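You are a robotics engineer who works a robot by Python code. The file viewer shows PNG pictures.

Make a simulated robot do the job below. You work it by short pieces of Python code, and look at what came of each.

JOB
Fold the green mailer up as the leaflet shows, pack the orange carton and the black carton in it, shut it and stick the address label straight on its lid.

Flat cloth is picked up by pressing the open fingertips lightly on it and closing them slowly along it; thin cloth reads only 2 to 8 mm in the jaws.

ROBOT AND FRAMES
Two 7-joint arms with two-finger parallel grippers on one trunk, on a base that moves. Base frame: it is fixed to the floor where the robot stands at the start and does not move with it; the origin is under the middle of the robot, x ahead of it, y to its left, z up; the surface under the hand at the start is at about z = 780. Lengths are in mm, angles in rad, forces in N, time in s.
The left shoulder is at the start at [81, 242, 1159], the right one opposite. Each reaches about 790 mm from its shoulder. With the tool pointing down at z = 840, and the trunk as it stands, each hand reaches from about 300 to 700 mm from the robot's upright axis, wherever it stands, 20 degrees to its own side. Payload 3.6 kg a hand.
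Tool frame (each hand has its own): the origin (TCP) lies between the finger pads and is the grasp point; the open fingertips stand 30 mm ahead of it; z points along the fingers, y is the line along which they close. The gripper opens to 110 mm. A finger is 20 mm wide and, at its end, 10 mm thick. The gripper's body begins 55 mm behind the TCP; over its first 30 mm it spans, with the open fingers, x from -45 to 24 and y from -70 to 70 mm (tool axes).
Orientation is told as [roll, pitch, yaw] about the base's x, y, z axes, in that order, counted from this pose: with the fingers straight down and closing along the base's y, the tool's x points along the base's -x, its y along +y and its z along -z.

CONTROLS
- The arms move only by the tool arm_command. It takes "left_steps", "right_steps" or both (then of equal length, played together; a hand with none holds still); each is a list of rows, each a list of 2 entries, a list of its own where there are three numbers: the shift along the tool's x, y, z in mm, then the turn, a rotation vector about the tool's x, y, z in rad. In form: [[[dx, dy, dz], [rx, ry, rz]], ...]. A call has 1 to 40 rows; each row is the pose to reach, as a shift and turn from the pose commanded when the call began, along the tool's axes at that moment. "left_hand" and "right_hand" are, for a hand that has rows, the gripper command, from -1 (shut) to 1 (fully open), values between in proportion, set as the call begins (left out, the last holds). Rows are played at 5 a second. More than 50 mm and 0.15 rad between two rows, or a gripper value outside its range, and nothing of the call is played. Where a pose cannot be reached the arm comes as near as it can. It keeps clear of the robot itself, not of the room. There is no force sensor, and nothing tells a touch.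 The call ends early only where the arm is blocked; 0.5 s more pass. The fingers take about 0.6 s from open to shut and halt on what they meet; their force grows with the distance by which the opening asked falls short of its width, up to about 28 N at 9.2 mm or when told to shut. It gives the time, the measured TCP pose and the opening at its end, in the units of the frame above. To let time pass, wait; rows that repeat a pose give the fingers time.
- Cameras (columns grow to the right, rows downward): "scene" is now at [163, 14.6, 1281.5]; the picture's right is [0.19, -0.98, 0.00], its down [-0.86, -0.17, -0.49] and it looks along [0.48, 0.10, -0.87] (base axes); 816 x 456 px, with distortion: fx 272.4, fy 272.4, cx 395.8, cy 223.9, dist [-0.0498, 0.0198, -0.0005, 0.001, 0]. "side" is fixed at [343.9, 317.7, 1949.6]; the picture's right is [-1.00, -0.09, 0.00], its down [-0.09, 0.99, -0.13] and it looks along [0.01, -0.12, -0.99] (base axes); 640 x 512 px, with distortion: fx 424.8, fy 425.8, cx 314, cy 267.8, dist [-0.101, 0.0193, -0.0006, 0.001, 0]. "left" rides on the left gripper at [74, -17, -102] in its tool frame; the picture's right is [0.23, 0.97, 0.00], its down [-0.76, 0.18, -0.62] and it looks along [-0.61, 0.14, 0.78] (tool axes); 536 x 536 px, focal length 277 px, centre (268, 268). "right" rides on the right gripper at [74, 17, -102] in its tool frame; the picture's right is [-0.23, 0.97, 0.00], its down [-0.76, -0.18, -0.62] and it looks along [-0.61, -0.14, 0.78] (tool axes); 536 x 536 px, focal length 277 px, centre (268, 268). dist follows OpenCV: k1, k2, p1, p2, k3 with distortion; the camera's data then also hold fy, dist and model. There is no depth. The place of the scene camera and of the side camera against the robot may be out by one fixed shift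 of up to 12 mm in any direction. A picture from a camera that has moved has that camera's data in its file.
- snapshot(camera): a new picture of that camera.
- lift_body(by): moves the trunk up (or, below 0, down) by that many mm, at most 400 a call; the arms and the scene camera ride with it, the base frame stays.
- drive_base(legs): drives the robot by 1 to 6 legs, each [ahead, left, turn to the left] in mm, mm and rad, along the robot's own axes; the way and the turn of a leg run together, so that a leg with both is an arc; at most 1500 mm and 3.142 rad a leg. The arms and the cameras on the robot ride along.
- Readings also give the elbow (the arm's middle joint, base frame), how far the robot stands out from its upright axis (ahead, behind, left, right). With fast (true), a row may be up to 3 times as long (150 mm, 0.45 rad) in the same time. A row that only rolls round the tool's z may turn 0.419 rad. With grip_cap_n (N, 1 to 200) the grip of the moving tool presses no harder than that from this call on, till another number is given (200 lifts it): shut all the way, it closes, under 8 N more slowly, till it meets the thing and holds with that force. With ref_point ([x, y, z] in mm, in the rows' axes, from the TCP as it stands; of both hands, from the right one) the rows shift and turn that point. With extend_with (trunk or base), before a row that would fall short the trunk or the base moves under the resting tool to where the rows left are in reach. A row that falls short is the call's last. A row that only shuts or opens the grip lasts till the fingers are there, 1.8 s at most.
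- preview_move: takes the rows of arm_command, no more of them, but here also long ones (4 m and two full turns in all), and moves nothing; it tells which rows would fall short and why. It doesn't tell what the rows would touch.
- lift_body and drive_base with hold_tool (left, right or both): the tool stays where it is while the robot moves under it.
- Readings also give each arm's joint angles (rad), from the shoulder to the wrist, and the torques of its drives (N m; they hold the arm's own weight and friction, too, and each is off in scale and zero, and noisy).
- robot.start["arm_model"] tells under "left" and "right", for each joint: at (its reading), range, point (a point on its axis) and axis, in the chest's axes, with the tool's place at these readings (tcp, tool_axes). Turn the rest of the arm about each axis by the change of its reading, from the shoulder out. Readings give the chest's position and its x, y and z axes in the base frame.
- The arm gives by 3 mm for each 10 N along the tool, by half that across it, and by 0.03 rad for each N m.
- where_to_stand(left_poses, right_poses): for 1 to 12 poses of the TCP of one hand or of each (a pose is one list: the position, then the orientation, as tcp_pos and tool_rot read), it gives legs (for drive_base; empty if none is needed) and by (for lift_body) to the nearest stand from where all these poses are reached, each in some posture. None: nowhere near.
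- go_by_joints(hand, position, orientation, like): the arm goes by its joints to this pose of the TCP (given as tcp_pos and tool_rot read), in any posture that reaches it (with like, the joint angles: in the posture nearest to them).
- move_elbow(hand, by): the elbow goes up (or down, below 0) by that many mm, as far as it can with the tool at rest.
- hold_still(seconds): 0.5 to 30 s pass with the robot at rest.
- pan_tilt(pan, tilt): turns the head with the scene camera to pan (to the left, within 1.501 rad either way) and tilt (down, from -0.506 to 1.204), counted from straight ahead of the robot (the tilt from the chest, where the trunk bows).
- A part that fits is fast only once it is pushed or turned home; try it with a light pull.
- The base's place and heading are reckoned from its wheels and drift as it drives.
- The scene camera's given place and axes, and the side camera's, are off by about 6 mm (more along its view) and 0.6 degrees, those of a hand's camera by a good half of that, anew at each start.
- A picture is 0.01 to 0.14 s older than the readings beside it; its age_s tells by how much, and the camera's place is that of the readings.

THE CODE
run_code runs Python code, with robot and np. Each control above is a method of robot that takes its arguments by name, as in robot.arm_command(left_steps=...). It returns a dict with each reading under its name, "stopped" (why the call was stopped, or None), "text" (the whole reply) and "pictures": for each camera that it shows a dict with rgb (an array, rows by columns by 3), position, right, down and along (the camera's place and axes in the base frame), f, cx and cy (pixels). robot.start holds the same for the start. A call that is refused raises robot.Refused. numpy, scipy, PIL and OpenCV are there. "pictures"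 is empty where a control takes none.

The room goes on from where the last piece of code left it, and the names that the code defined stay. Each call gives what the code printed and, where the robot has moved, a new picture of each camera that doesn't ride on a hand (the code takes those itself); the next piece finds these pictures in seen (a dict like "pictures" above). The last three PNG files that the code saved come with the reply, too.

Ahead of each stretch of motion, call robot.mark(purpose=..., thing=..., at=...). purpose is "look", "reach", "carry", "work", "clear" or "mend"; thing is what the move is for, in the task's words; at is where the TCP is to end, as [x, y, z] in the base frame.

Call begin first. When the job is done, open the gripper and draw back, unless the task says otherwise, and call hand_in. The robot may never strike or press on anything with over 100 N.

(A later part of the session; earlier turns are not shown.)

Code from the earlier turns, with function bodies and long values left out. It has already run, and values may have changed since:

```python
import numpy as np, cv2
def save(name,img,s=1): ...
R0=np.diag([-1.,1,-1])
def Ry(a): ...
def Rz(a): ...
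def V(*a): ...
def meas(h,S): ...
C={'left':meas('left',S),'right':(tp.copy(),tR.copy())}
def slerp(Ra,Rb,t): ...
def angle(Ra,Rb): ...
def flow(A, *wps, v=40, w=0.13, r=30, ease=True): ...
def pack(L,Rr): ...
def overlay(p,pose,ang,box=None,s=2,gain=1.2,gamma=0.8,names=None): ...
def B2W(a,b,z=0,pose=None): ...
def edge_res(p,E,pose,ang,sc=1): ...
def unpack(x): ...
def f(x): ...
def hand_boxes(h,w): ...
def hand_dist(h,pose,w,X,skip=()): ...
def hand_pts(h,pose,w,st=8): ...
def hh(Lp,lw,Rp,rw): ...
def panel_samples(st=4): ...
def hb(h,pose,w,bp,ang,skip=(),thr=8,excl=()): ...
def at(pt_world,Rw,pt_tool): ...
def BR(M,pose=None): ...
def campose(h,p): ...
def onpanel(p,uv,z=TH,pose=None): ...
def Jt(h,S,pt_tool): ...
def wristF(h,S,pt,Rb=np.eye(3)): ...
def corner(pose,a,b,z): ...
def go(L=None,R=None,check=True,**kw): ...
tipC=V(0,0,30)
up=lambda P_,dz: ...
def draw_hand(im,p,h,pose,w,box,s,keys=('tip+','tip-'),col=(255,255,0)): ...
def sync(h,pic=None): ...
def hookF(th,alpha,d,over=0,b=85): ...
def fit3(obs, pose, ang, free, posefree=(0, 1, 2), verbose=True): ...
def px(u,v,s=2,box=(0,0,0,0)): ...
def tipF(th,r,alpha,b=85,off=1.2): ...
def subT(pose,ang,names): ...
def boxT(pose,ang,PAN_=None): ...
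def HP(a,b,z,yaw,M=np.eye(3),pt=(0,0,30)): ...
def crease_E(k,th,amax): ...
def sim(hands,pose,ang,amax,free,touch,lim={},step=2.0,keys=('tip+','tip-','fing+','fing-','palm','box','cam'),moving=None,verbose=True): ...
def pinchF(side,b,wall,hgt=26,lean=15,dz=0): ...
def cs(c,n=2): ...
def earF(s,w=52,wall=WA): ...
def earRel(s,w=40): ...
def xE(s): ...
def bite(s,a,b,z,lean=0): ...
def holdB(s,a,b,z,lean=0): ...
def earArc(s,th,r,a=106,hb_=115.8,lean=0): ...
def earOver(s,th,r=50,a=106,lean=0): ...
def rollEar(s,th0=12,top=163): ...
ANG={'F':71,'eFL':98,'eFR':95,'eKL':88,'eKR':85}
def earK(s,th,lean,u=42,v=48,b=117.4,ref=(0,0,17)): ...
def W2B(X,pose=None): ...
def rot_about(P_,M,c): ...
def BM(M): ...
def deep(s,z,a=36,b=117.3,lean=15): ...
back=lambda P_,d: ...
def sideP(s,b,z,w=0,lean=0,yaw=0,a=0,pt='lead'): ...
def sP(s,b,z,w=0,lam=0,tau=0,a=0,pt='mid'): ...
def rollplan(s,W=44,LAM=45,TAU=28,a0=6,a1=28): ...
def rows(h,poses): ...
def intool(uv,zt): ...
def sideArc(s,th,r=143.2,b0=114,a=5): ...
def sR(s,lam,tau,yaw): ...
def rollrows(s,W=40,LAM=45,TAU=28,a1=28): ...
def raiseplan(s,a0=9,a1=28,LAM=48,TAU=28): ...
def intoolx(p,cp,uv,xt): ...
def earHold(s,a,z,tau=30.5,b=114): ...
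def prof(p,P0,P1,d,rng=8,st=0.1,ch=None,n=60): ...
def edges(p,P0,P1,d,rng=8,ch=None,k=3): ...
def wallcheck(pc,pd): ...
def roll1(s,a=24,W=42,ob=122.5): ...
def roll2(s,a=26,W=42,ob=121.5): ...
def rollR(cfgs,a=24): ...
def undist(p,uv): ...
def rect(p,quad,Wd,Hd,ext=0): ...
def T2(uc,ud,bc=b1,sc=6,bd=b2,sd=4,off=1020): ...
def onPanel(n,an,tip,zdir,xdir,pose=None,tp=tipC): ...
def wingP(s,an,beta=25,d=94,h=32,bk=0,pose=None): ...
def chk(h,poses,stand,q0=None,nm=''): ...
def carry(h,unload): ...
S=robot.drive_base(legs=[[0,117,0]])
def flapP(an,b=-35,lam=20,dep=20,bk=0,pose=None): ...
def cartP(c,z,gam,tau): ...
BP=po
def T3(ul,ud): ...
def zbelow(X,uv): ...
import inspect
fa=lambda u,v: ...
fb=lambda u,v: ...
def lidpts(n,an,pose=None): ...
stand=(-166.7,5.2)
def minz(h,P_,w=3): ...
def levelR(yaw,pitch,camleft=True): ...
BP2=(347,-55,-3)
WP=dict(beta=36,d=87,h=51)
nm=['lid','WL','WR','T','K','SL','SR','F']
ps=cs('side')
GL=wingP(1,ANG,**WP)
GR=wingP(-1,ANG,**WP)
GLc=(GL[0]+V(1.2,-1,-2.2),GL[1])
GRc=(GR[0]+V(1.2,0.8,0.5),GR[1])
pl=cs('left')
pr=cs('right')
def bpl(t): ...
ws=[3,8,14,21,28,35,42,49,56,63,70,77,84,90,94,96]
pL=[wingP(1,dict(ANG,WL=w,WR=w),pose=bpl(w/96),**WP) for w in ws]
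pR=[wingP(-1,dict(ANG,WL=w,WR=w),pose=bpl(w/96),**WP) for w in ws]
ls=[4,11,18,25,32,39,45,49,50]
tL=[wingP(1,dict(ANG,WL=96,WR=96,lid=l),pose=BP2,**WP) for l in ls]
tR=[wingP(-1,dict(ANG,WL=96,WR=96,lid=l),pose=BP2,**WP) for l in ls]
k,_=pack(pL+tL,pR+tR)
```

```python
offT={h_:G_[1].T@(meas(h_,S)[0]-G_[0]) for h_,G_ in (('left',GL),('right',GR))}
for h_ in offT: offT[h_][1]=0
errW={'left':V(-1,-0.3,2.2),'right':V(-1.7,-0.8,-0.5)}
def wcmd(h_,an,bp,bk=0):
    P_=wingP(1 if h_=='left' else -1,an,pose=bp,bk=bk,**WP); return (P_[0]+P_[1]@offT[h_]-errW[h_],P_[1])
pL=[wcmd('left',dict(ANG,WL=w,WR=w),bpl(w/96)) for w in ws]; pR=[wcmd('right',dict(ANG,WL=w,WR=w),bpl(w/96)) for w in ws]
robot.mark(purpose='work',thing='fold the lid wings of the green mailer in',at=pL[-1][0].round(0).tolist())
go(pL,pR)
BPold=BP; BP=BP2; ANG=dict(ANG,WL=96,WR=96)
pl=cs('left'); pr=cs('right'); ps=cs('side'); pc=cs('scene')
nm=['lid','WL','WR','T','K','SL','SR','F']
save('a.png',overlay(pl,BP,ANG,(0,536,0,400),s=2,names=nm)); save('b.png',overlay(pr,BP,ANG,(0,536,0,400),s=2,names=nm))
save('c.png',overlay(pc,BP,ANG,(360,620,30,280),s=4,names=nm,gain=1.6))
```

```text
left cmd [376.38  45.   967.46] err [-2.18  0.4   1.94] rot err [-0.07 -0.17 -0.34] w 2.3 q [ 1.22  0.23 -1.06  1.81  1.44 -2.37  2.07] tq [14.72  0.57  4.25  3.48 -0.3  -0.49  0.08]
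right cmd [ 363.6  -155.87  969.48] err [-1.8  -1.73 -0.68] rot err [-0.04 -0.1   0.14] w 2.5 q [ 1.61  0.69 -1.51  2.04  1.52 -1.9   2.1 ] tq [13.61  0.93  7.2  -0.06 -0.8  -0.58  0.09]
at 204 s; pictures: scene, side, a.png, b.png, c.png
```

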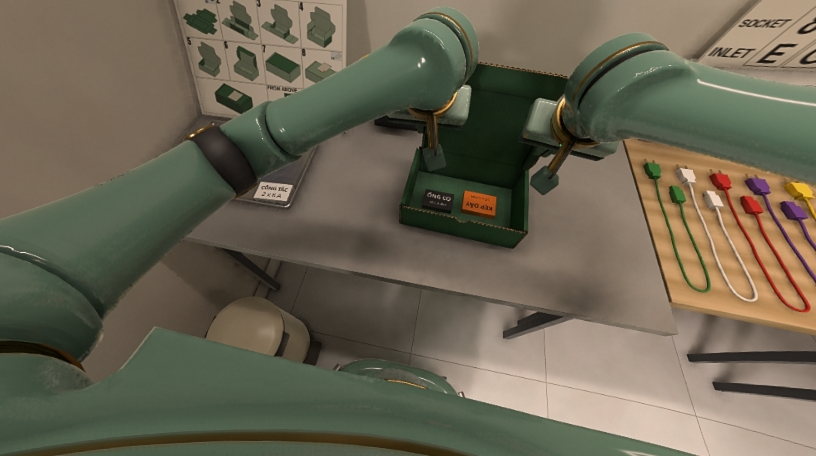

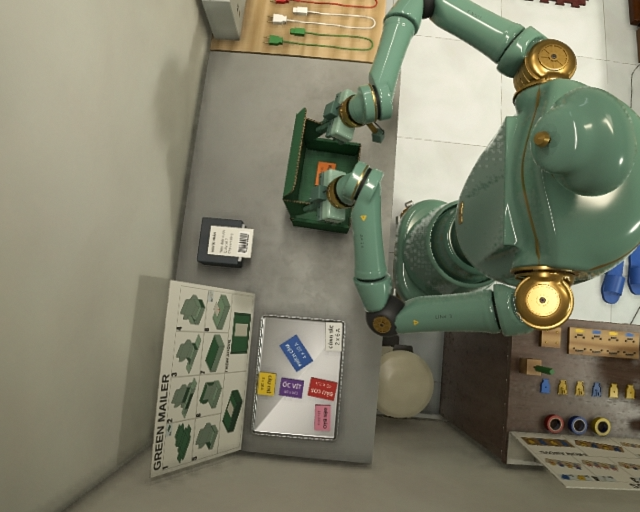

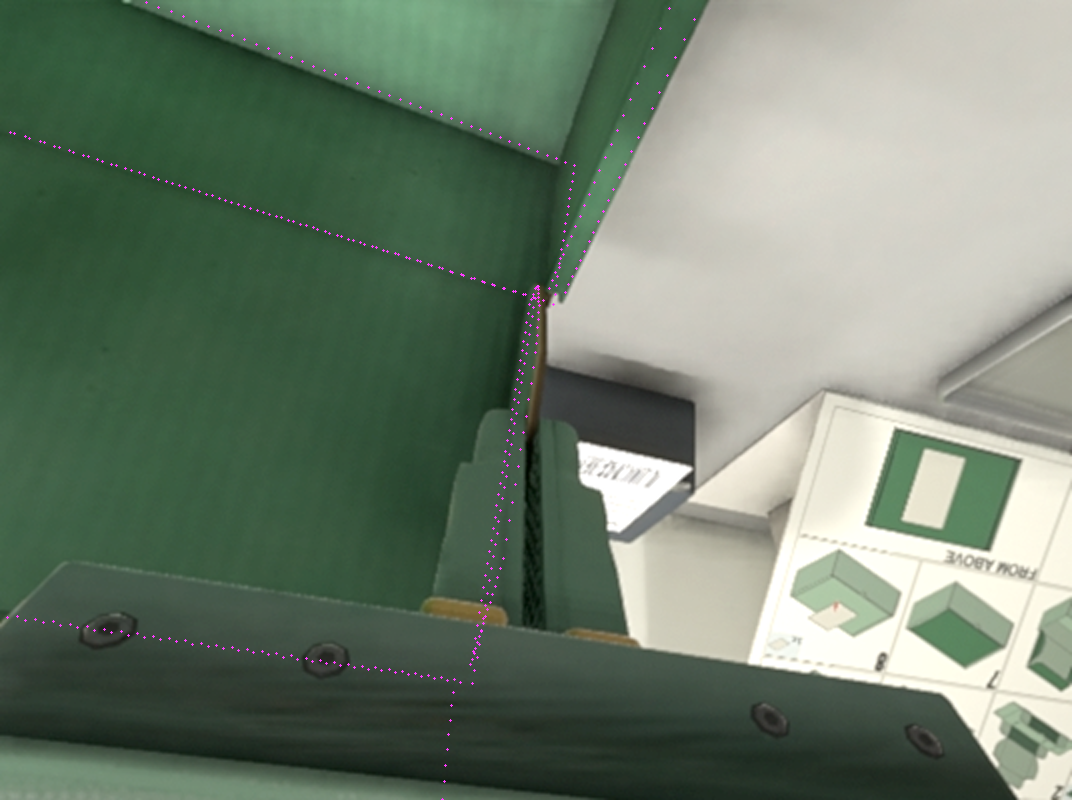

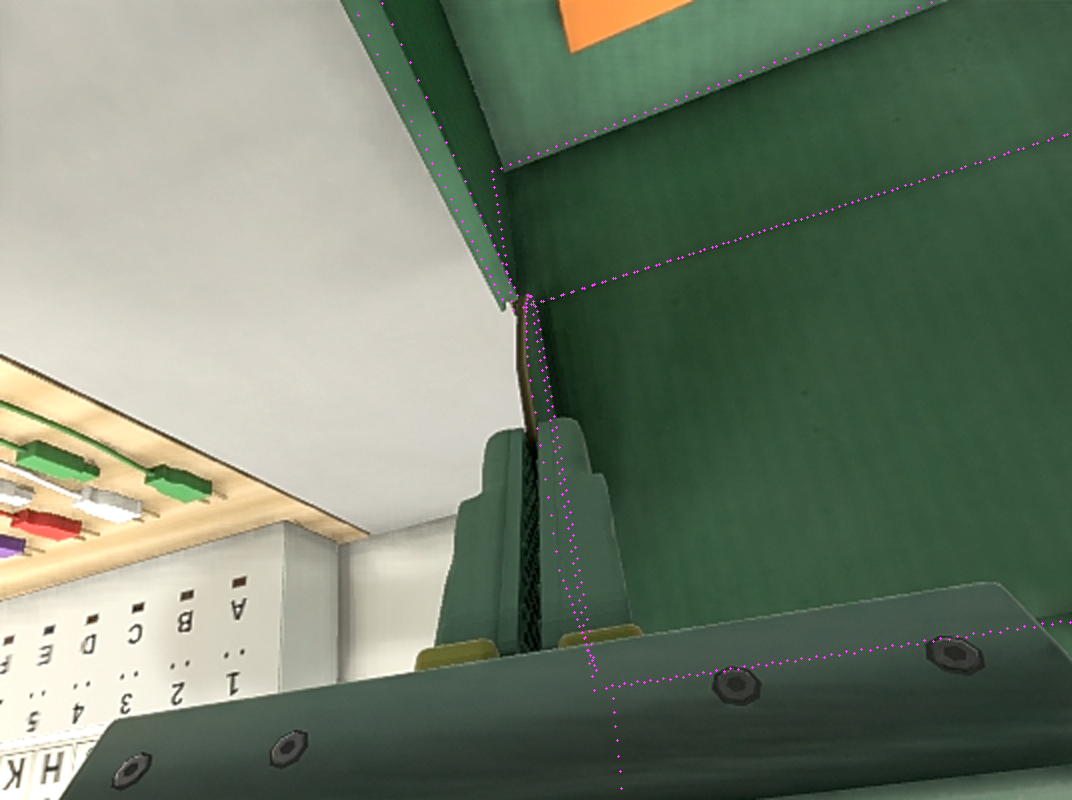

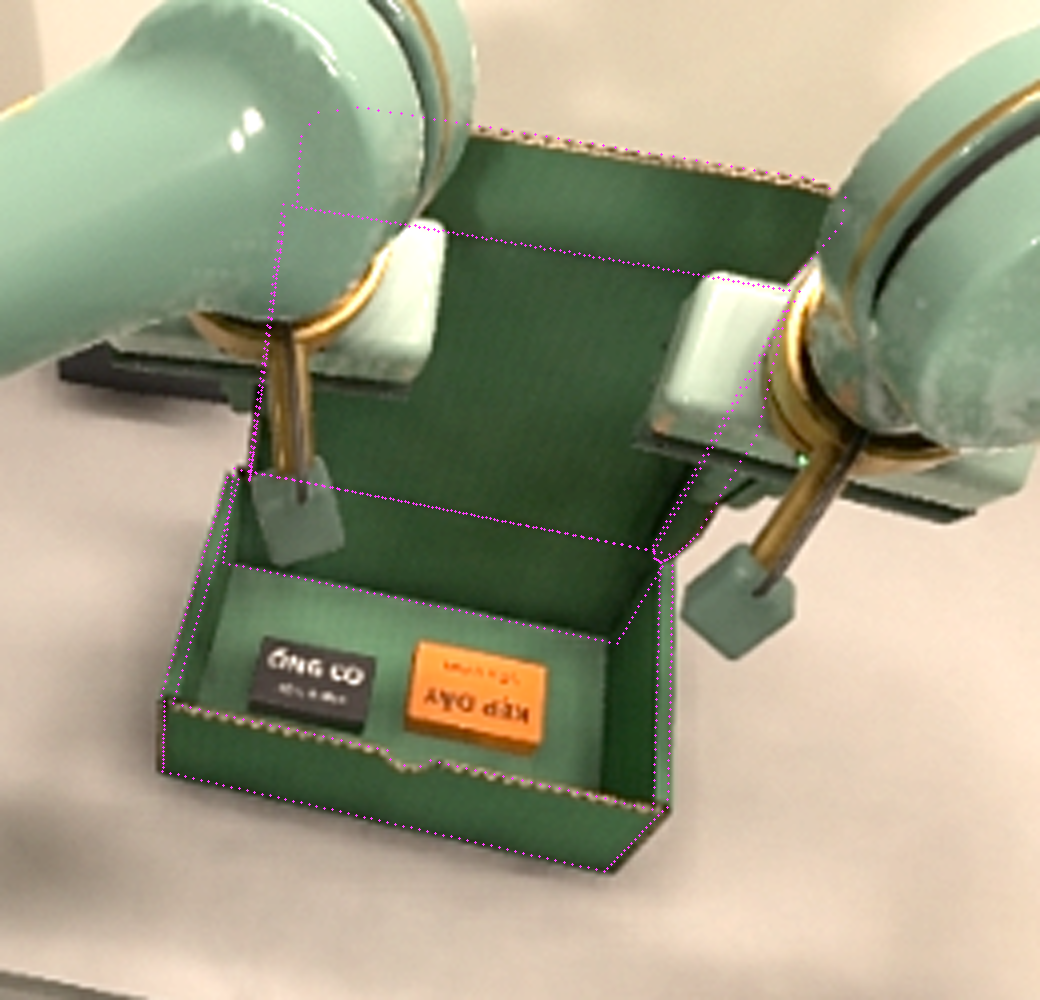

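```python
ls=[3,9,16,23,30,36,42,47,50]
tL=[wcmd('left',dict(ANG,lid=l),BP) for l in ls]; tR=[wcmd('right',dict(ANG,lid=l),BP) for l in ls]
robot.mark(purpose='work',thing='tilt the lid of the green mailer so its wings enter',at=tL[-1][0].round(0).tolist())
go(tL,tR)
ANG=dict(ANG,lid=50)
pl=cs('left'); pr=cs('right'); ps=cs('side'); pc=cs('scene')
save('a.png',np.vstack([overlay(pl,BP,ANG,(0,536,50,350),s=2,names=nm),overlay(pr,BP,ANG,(0,536,50,350),s=2,names=nm)]))
save('b.png',overlay(ps,BP,ANG,(270,400,100,250),s=7,names=nm))
save('c.png',overlay(pc,BP,ANG,(360,620,60,300),s=4,names=nm,gain=1.6))
```

```text
left cmd [307.14  48.63 881.17] err [-1.54  0.17 -0.07] rot err [ 0.04 -0.01 -0.25] w 2.3 q [ 1.    0.38 -1.72  1.98  0.05 -2.08  2.44] tq [11.11 -0.29  2.82  4.9  -0.49 -0.54  0.12]
right cmd [ 295.94 -152.32  881.18] err [-0.74 -1.68 -1.28] rot err [-0.13 -0.08  0.23] w 2.5 q [ 1.11  0.67 -1.88  2.17  0.13 -2.19  2.68] tq [ 9.85  1.89  5.09  2.43 -0.97 -1.07  0.13]
at 206 s; pictures: scene, side, a.png, b.png, c.png
```

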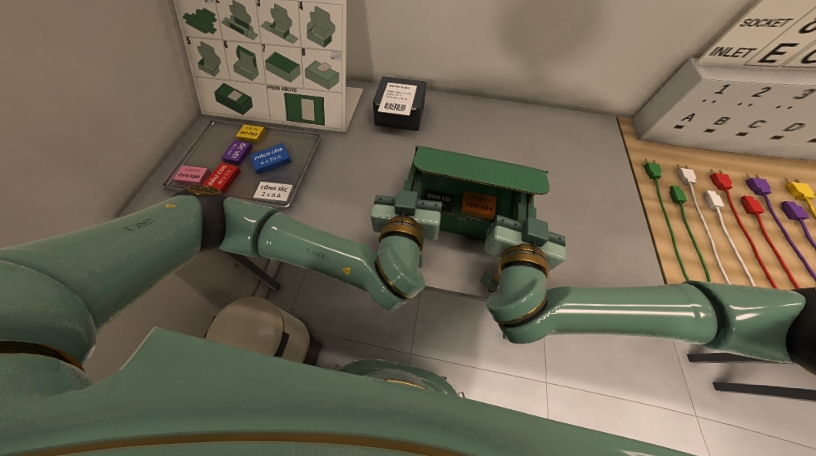

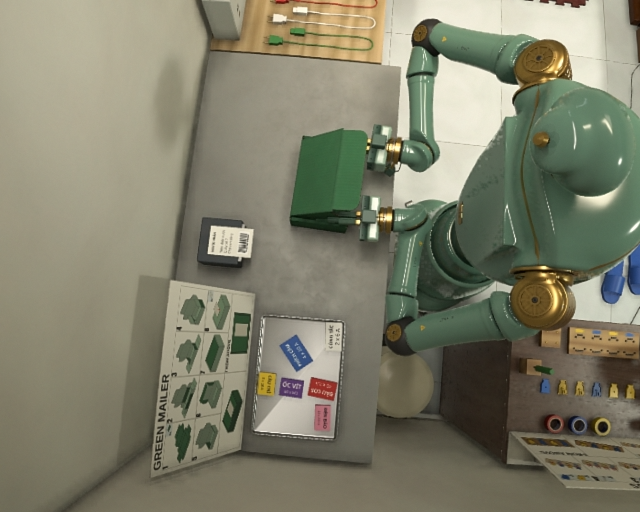

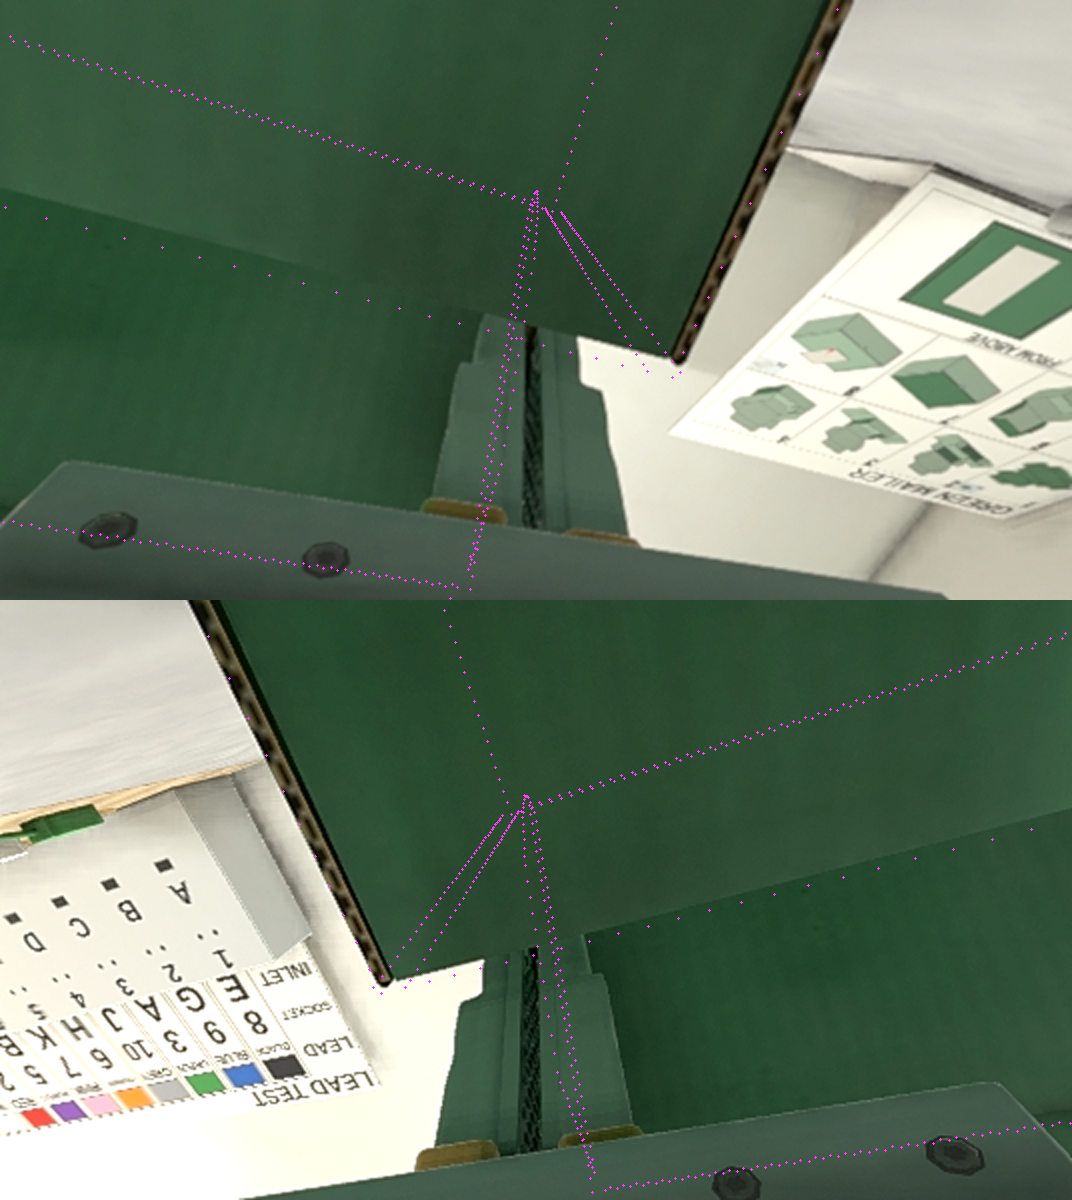

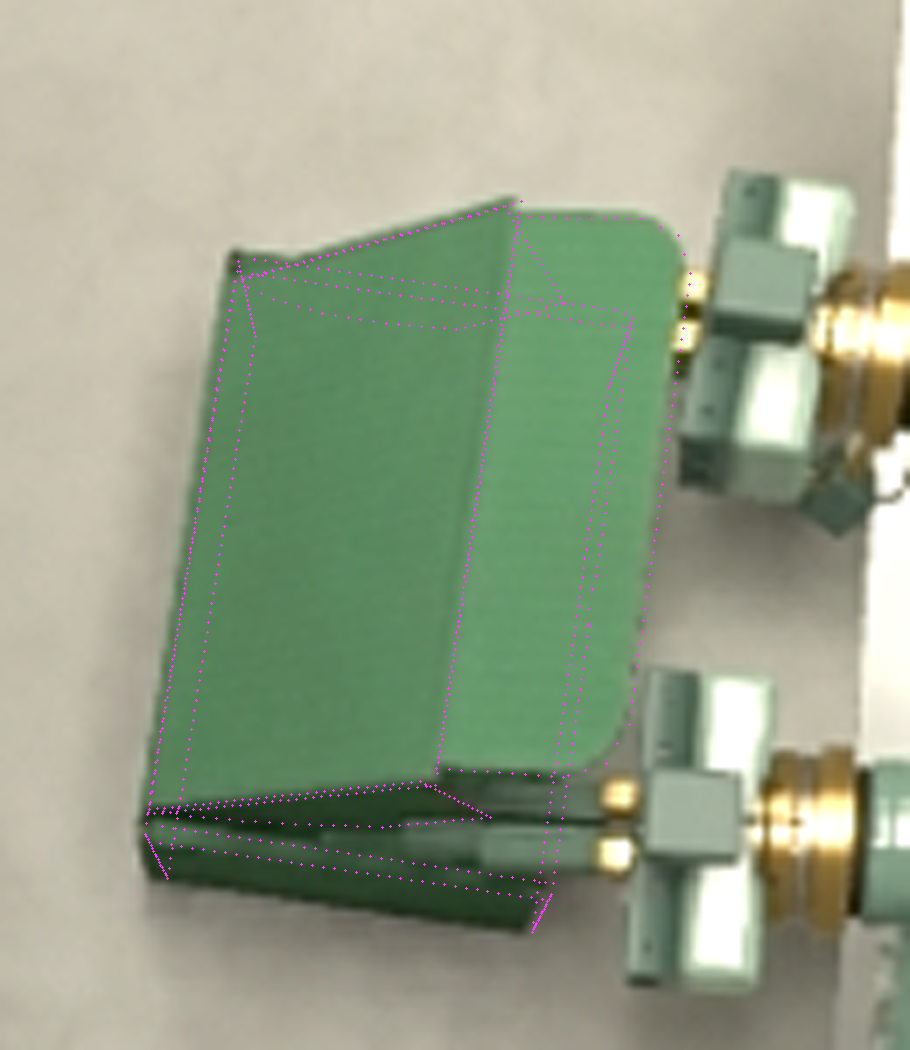

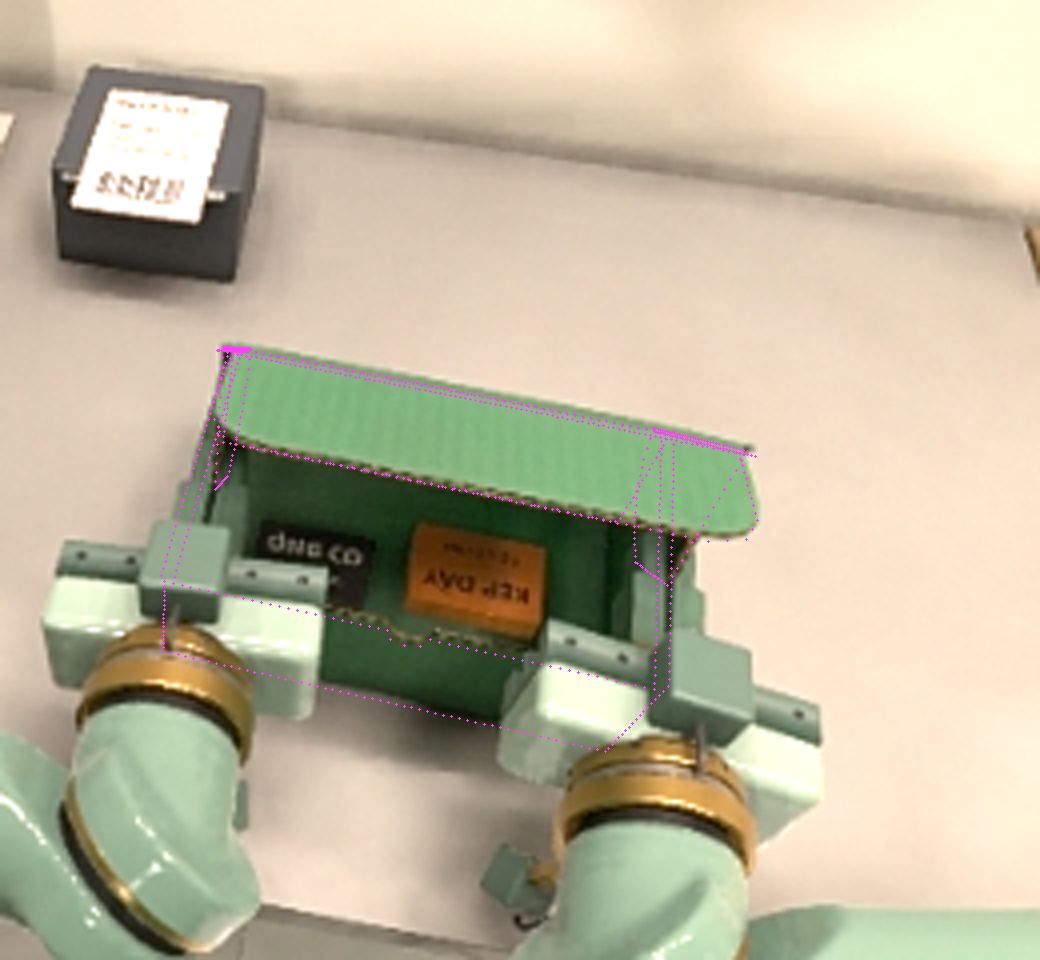

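```python
def cageP(an,b,phi=118,D=28,tau=None,bk=0,pose=None):
    pose=pose or BP
    R,t=boxT(pose,an)['lid']; hinge=R@V(294.2,b,0)+t
    e=180-an['K']-an['lid']            # lid elevation
    tb=90-(e+(180-phi)/2)              # lean of the bisector
    Rb=BR(Ry(-tb)@Rz(90),pose); tip=hinge+Rb[:,2]*D
    Rw=Rb if tau is None else BR(Ry(-tau)@Rz(90),pose)
    return back(at(tip,Rw,tipC),bk)
bC=22
CG=cageP(ANG,bC); print(CG[0],CG[1].round(2))
an93=dict(ANG,WL=93,WR=91)
for bk,T_ in ((68,28),(55,28),(50,30),(40,45),(25,62),(12,85),(0,101)):
    P_=back(CG,bk); print(bk,T_,hb('right',P_,70,BP,dict(an93,T=T_),thr=8),hh(wcmd('left',an93,BP),3,P_,70) if True else '')
print(hb('right',CG,40,BP,dict(an93,T=118),thr=8))
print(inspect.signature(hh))
```

```text
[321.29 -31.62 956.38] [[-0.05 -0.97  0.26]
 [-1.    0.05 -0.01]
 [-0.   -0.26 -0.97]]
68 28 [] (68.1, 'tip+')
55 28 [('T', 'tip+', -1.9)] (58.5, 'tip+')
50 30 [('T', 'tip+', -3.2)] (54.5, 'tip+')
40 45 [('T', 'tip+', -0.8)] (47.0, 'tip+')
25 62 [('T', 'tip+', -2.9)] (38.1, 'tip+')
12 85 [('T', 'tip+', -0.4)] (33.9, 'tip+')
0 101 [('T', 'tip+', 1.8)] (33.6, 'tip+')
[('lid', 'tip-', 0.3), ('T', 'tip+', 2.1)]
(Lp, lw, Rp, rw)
at 206 s; pictures: none, as the robot has not moved
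```

```python
R0r=C['right']; ob=BR(np.eye(3))@R0.T
outv=Rz(BP[2])@V(0,-1,0)
w1=(R0r[0]+outv*3,R0r[1])
w2=(back(w1,38)[0]+outv*4,w1[1])
Hv=back(CG,74)
w3=at(B2W(-60,-165,108),slerp(w1[1],Hv[1],0.12),tipC)
w4=at(B2W(-55,-170,200),slerp(w1[1],Hv[1],0.5),tipC)
w5=at(B2W(-45,-95,232),slerp(w1[1],Hv[1],0.8),tipC)
pR=[w1]+flow(w1,back(w1,18),v=18,ease=False)+flow(back(w1,18),w2,w3,w4,w5,Hv,v=30,w=0.13,r=12)
print(len(pR))
for i,P_ in enumerate(pR):
    print(i,W2B(P_[0]+P_[1]@tipC).round(0),hb('right',P_,20,BP,an93,thr=12),round(minz('right',P_)-780),hh(C['left'],3,P_,20)[0])
chk('right',pR+[CG],stand)
Lrel=wcmd('left',an93,BP); Lrel=(Lrel[0]+V(0,0,0.8),Lrel[1])
k,_=pack([Lrel]*len(pR),pR); print(robot.preview_move(**k)['text'][:600])
```

```text
21
0 [ -16. -105.   97.] [('OR', 'tip-', 11.8), ('SR', 'tip-', 11.8), ('IR', 'tip-', 12.0), ('WR', 'tip-', 5.3)] 14 66.7
1 [ -25. -104.   98.] [('WR', 'tip-', 5.3)] 15 66.6
2 [ -34. -104.   99.] [('WR', 'tip-', 5.3)] 16 66.6
3 [ -55. -118.  103.] [('WR', 'tip+', 3.3)] 23 85.1
4 [ -58. -145.  106.] [] 32 119.7
5 [ -60. -165.  113.] [] 44 145.5
6 [ -58. -165.  128.] [] 68 150.4
7 [ -57. -166.  144.] [] 94 157.2
8 [ -56. -167.  159.] [] 120 165.8
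9 [ -56. -168.  175.] [] 148 176.0
10 [ -55. -169.  191.] [] 177 187.7
11 [ -54. -163.  203.] [] 192 192.5
12 [ -52. -147.  209.] [] 199 184.1
13 [ -50. -131.  216.] [] 207 173.0
14 [ -48. -115.  223.] [] 215 163.3
15 [-46. -99. 230.] [] 223 155.1
16 [-44. -73. 229.] [] 223 135.5
17 [-42. -45. 226.] [] 221 115.2
18 [-41. -17. 223.] [] 219 98.4
19 [-39.  11. 220.] [] 217 87.1
20 [-38.  22. 219.] [] 216 80.8
 right max err 41.9 q [ 1.16  0.17 -0.95  1.82  2.02 -2.83  0.92] min|j6| 1.13 elbow [ 183. -267. 1001.] wrist [ 273.  -29. 1140.]
right hand would fall short: row 7, 8, 9, 10, 11, 12, 13, 14, 15, 16, 17, 18, 19, 20, 21 (row 7: joint 4 at its end (1 is at the shoulder); short by 5.0 mm and 0.035 rad; another posture of the arm reaches the last pose; with extend_with the robot looks for a place from which the rows are in reach)
at 206 s; pictures: scene, side
```

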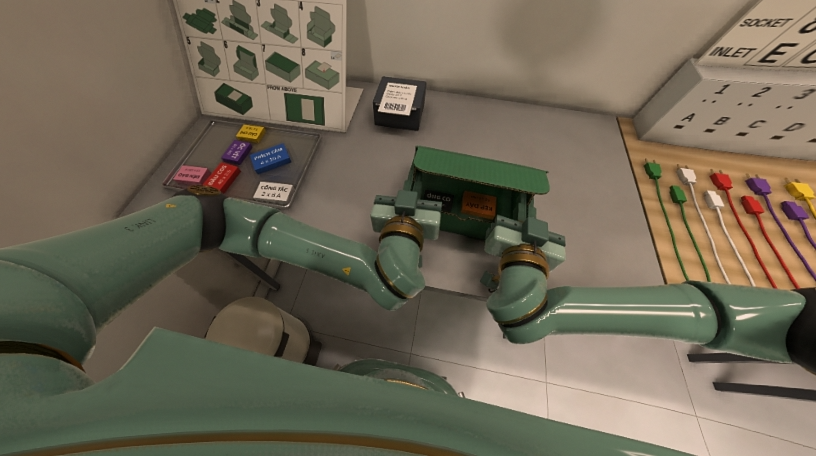

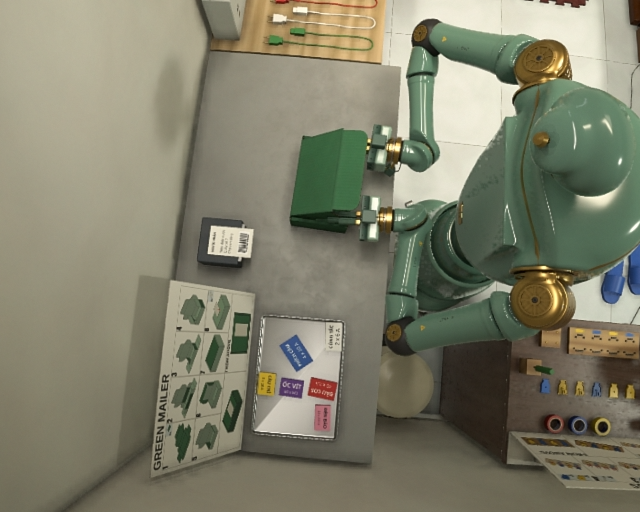

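```python
def mkR(Hv):
    w3=at(B2W(-56,-165,104),slerp(w1[1],Hv[1],0.05),tipC)
    w3b=at(B2W(-10,-185,130),slerp(w1[1],Hv[1],0.3),tipC)
    w4=at(B2W(10,-175,195),slerp(w1[1],Hv[1],0.65),tipC)
    w5=at(B2W(-15,-90,222),slerp(w1[1],Hv[1],0.92),tipC)
    return [w1]+flow(w1,back(w1,18),v=18,ease=False)+flow(back(w1,18),back(w2,3),w3,w3b,w4,w5,Hv,v=30,w=0.13,r=12)
pR=mkR(Hv)
for i,P_ in enumerate(pR):
    print(i,W2B(P_[0]+P_[1]@tipC).round(0),hb('right',P_,20,BP,an93,thr=12),round(np.linalg.norm(back(P_,190)[0]-V(-84,-236,1160))))
desc=flow(Hv,CG,v=15)
low=[cageP(dict(ANG,lid=l),bC) for l in (55,60,65,70,74)]
chk('right',pR+desc,stand); chk('right',pR+desc+low,stand)
k,_=pack(None,pR+desc+low); print(len(pR+desc+low),robot.preview_move(**k)['text'][:600])
```

```text
0 [ -16. -105.   97.] [('OR', 'tip-', 11.8), ('SR', 'tip-', 11.8), ('IR', 'tip-', 12.0), ('WR', 'tip-', 5.3)] 333
1 [ -25. -104.   98.] [('WR', 'tip-', 5.3)] 327
2 [ -34. -104.   99.] [('WR', 'tip-', 5.3)] 322
3 [ -56. -116.  103.] [('WR', 'tip+', 4.8)] 302
4 [ -56. -144.  104.] [] 289
5 [ -52. -167.  106.] [] 277
6 [ -40. -172.  113.] [] 269
7 [ -28. -177.  120.] [] 265
8 [ -17. -182.  126.] [] 265
9 [  -8. -184.  135.] [] 265
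10 [  -5. -182.  146.] [] 264
11 [  -1. -180.  158.] [] 267
12 [   3. -178.  170.] [] 274
13 [   6. -176.  181.] [] 285
14 [   9. -175.  193.] [] 298
15 [   5. -158.  200.] [] 306
16 [  -1. -138.  206.] [] 316
17 [  -7. -118.  213.] [] 329
18 [-13. -98. 219.] [] 344
19 [-19. -72. 221.] [] 356
20 [-24. -45. 221.] [] 366
21 [-30. -17. 220.] [] 379
22 [-36.  11. 219.] [] 394
23 [-38.  22. 219.] [] 400
 right max err 0.0 q [ 2.31  0.1  -2.3   1.82  2.04 -1.    0.27] min|j6| 0.83 elbow [ 188. -246. 1312.] wrist [ 273.  -29. 1140.]
 right max err 0.0 q [ 2.26 -0.11 -2.42  2.1   1.28 -1.19  1.26] min|j6| 0.83 elbow [ 193. -184. 1291.] wrist [ 169.  -24. 1052.]
35 every row is in reach
at 206 s; pictures: scene, side
```

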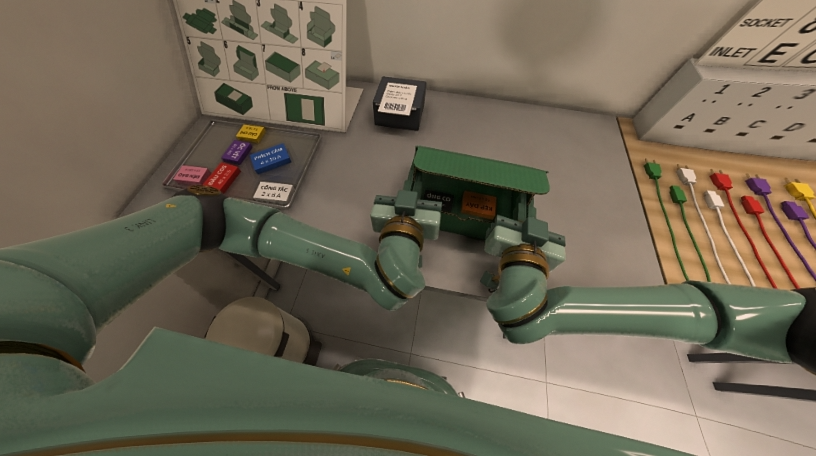

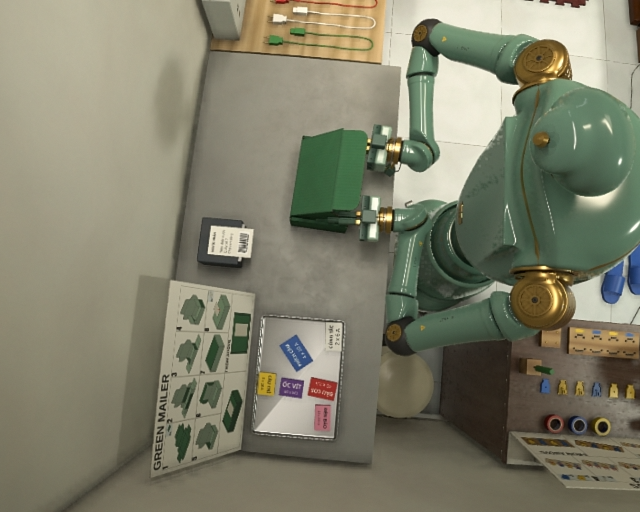

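```python
w2=back(w2,2)
pR=mkR(Hv)
pL=[(0.5*(C['left'][0]+Lrel[0]),slerp(C['left'][1],Lrel[1],0.5))]+[Lrel]*(len(pR)-1)
robot.mark(purpose='reach',thing='tuck flap of the green mailer',at=CG[0].round(0).tolist())
go(pL,pR,rw=20)
ANG=an93
pl=cs('left'); pr=cs('right'); ps=cs('side'); pc=cs('scene')
save('a.png',overlay(pr,BP,ANG,(0,536,0,400),s=2,names=nm))
save('b.png',overlay(ps,BP,ANG,(270,400,100,250),s=7,names=nm))
save('c.png',overlay(pc,BP,ANG,(360,620,60,300),s=4,names=nm,gain=1.6))
```

```text
left cmd [307.13  52.1  881.77] err [-0.63 -0.4   0.73] rot err [ 0.25  0.05 -0.22] w 2.2 q [ 1.03  0.4  -1.75  2.    0.05 -2.06  2.41] tq [11.36 -0.3   3.56  5.29 -0.76 -0.46  0.15]
right cmd [ 302.36  -30.63 1027.91] err [-1.26  0.23  0.99] rot err [-0.39  0.26 -0.2 ] w 20.4 q [ 2.32  0.25 -2.03  1.88  2.16 -1.36  0.38] tq [13.76  1.27  5.94 -3.44 -0.29 -0.11 -0.02]
at 211 s; pictures: scene, side, a.png, b.png, c.png
```

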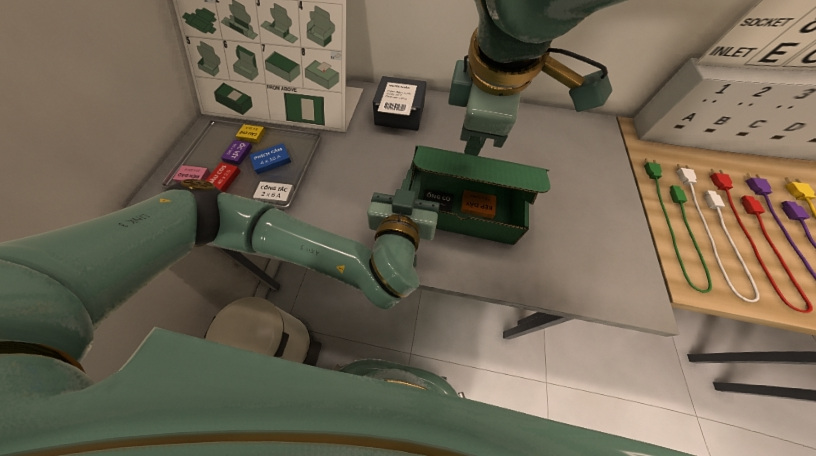

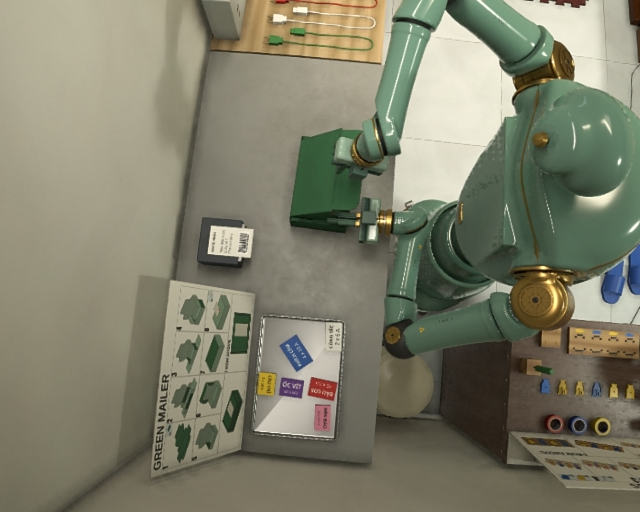

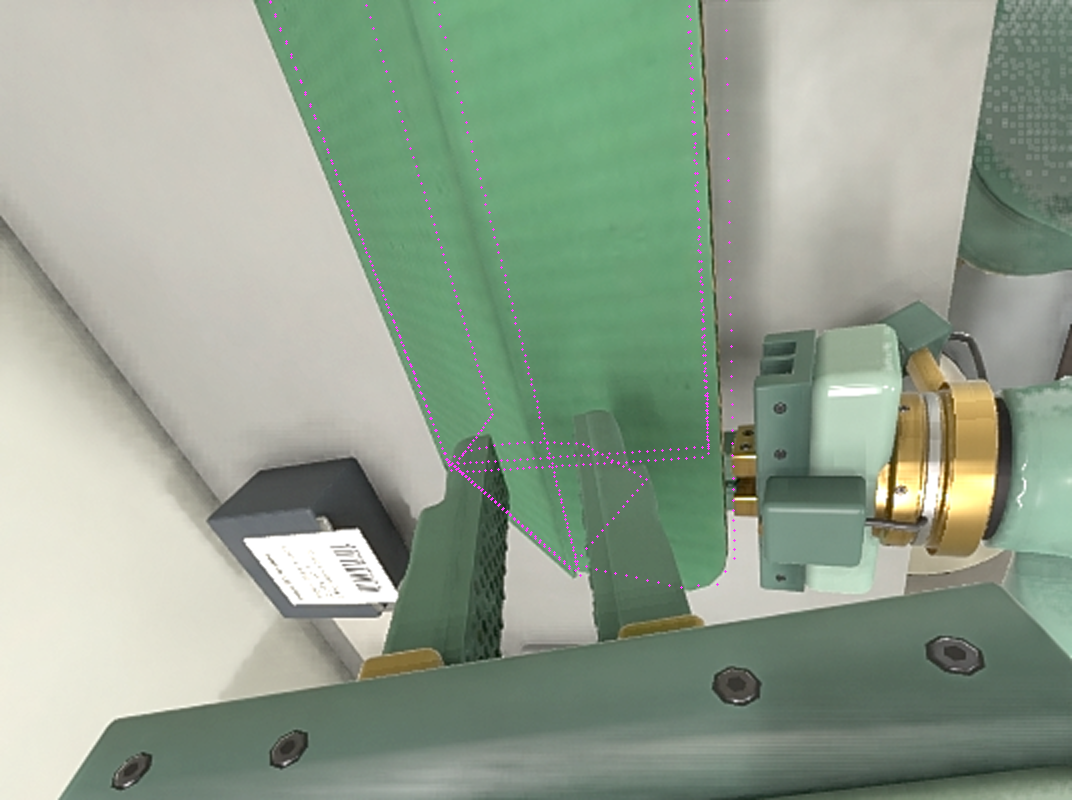

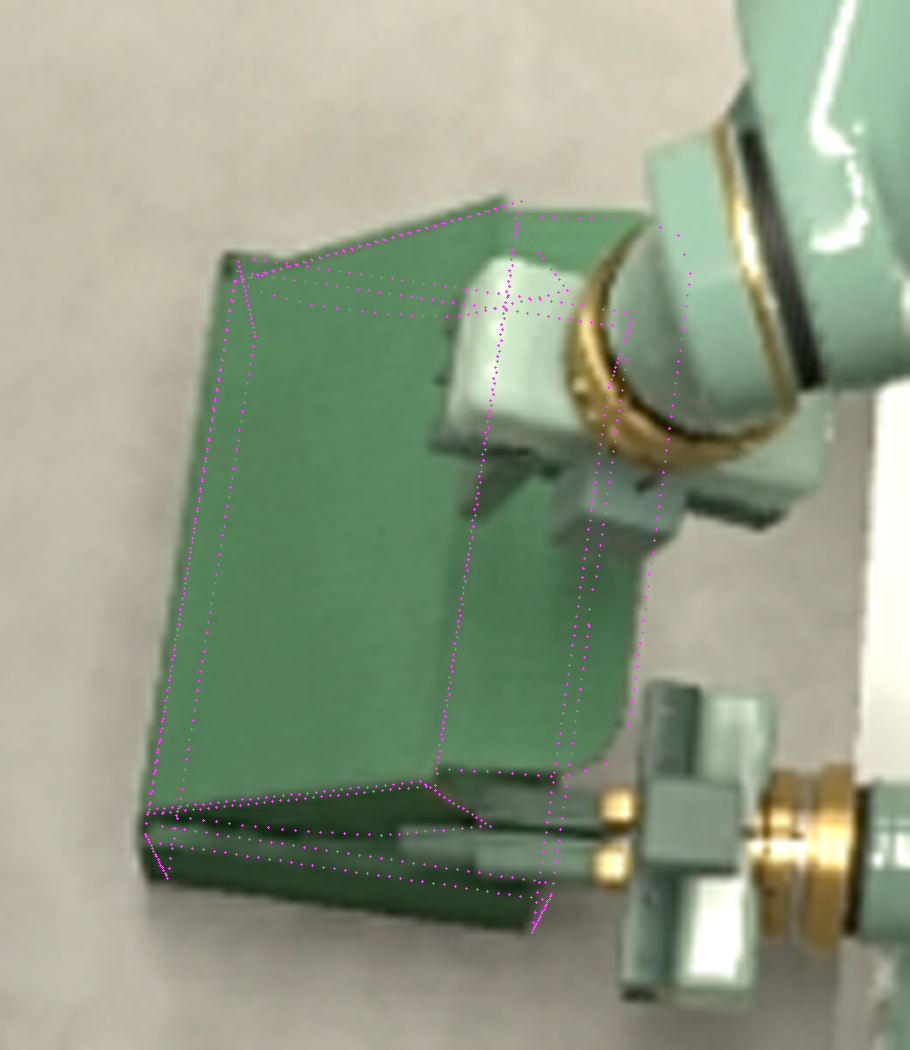

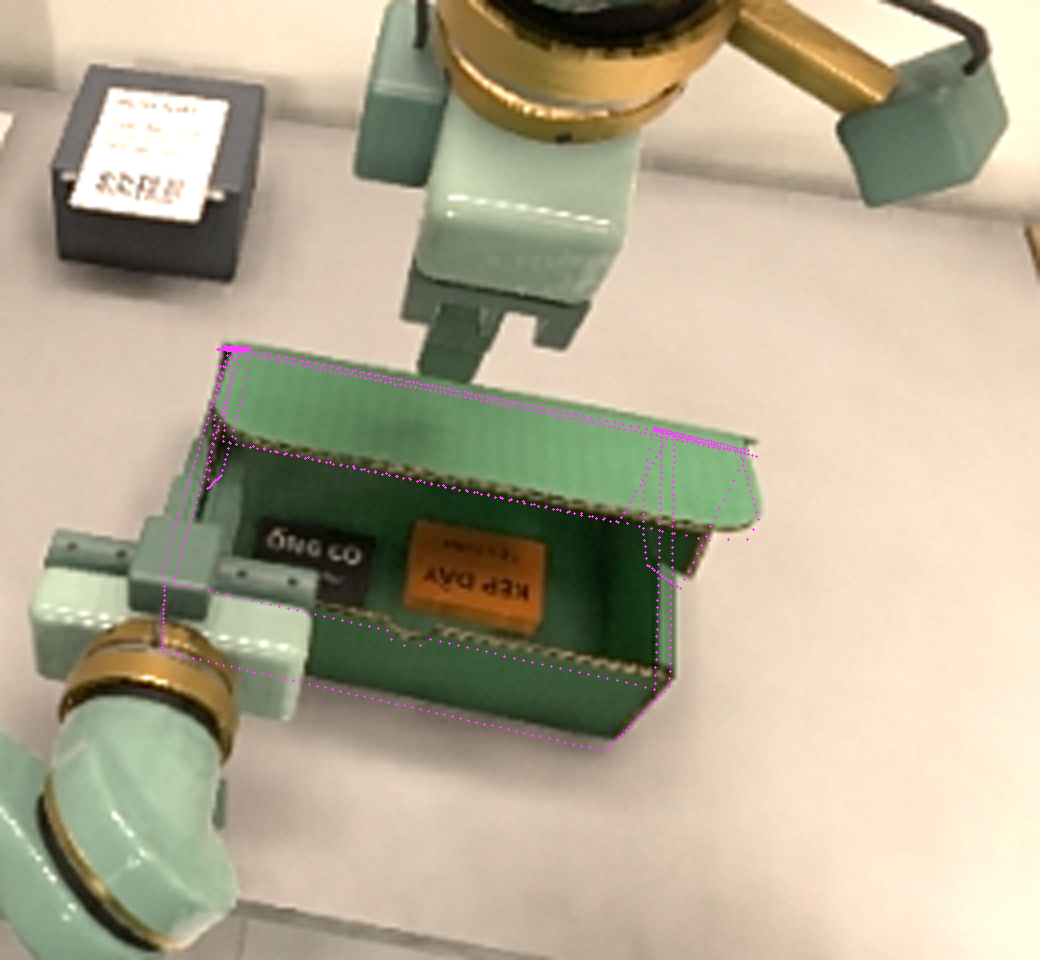

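```python
BP=(348.9,-55,-2.2)
CG=cageP(ANG,bC); CGc=(CG[0]+V(0.8,0,-0.3),CG[1])
robot.mark(purpose='work',thing='fold the tuck flap of the green mailer',at=CG[0].round(0).tolist())
pR=[back(CGc,d) for d in (71,64,54,44,34,25,16,8,2,0)]
go(None,pR,rw=70)
ANG=dict(ANG,T=101)
pl=cs('left'); pr=cs('right'); ps=cs('side'); pc=cs('scene')
save('a.png',overlay(pr,BP,ANG,(0,536,0,400),s=2,names=nm))
save('b.png',overlay(pl,BP,ANG,(0,536,50,400),s=2,names=nm))
save('c.png',overlay(pc,BP,ANG,(360,620,60,300),s=4,names=nm,gain=1.6))
```

```text
right cmd [323.67 -31.98 956.08] err [-0.17 -1.32  1.52] rot err [-0.04  0.35 -0.31] w 69.8 q [ 2.15  0.23 -2.09  1.82  1.96 -1.27  0.37] tq [13.24  1.03  4.72 -2.66 -0.55 -0.32  0.03]
at 214 s; pictures: scene, side, a.png, b.png, c.png
```

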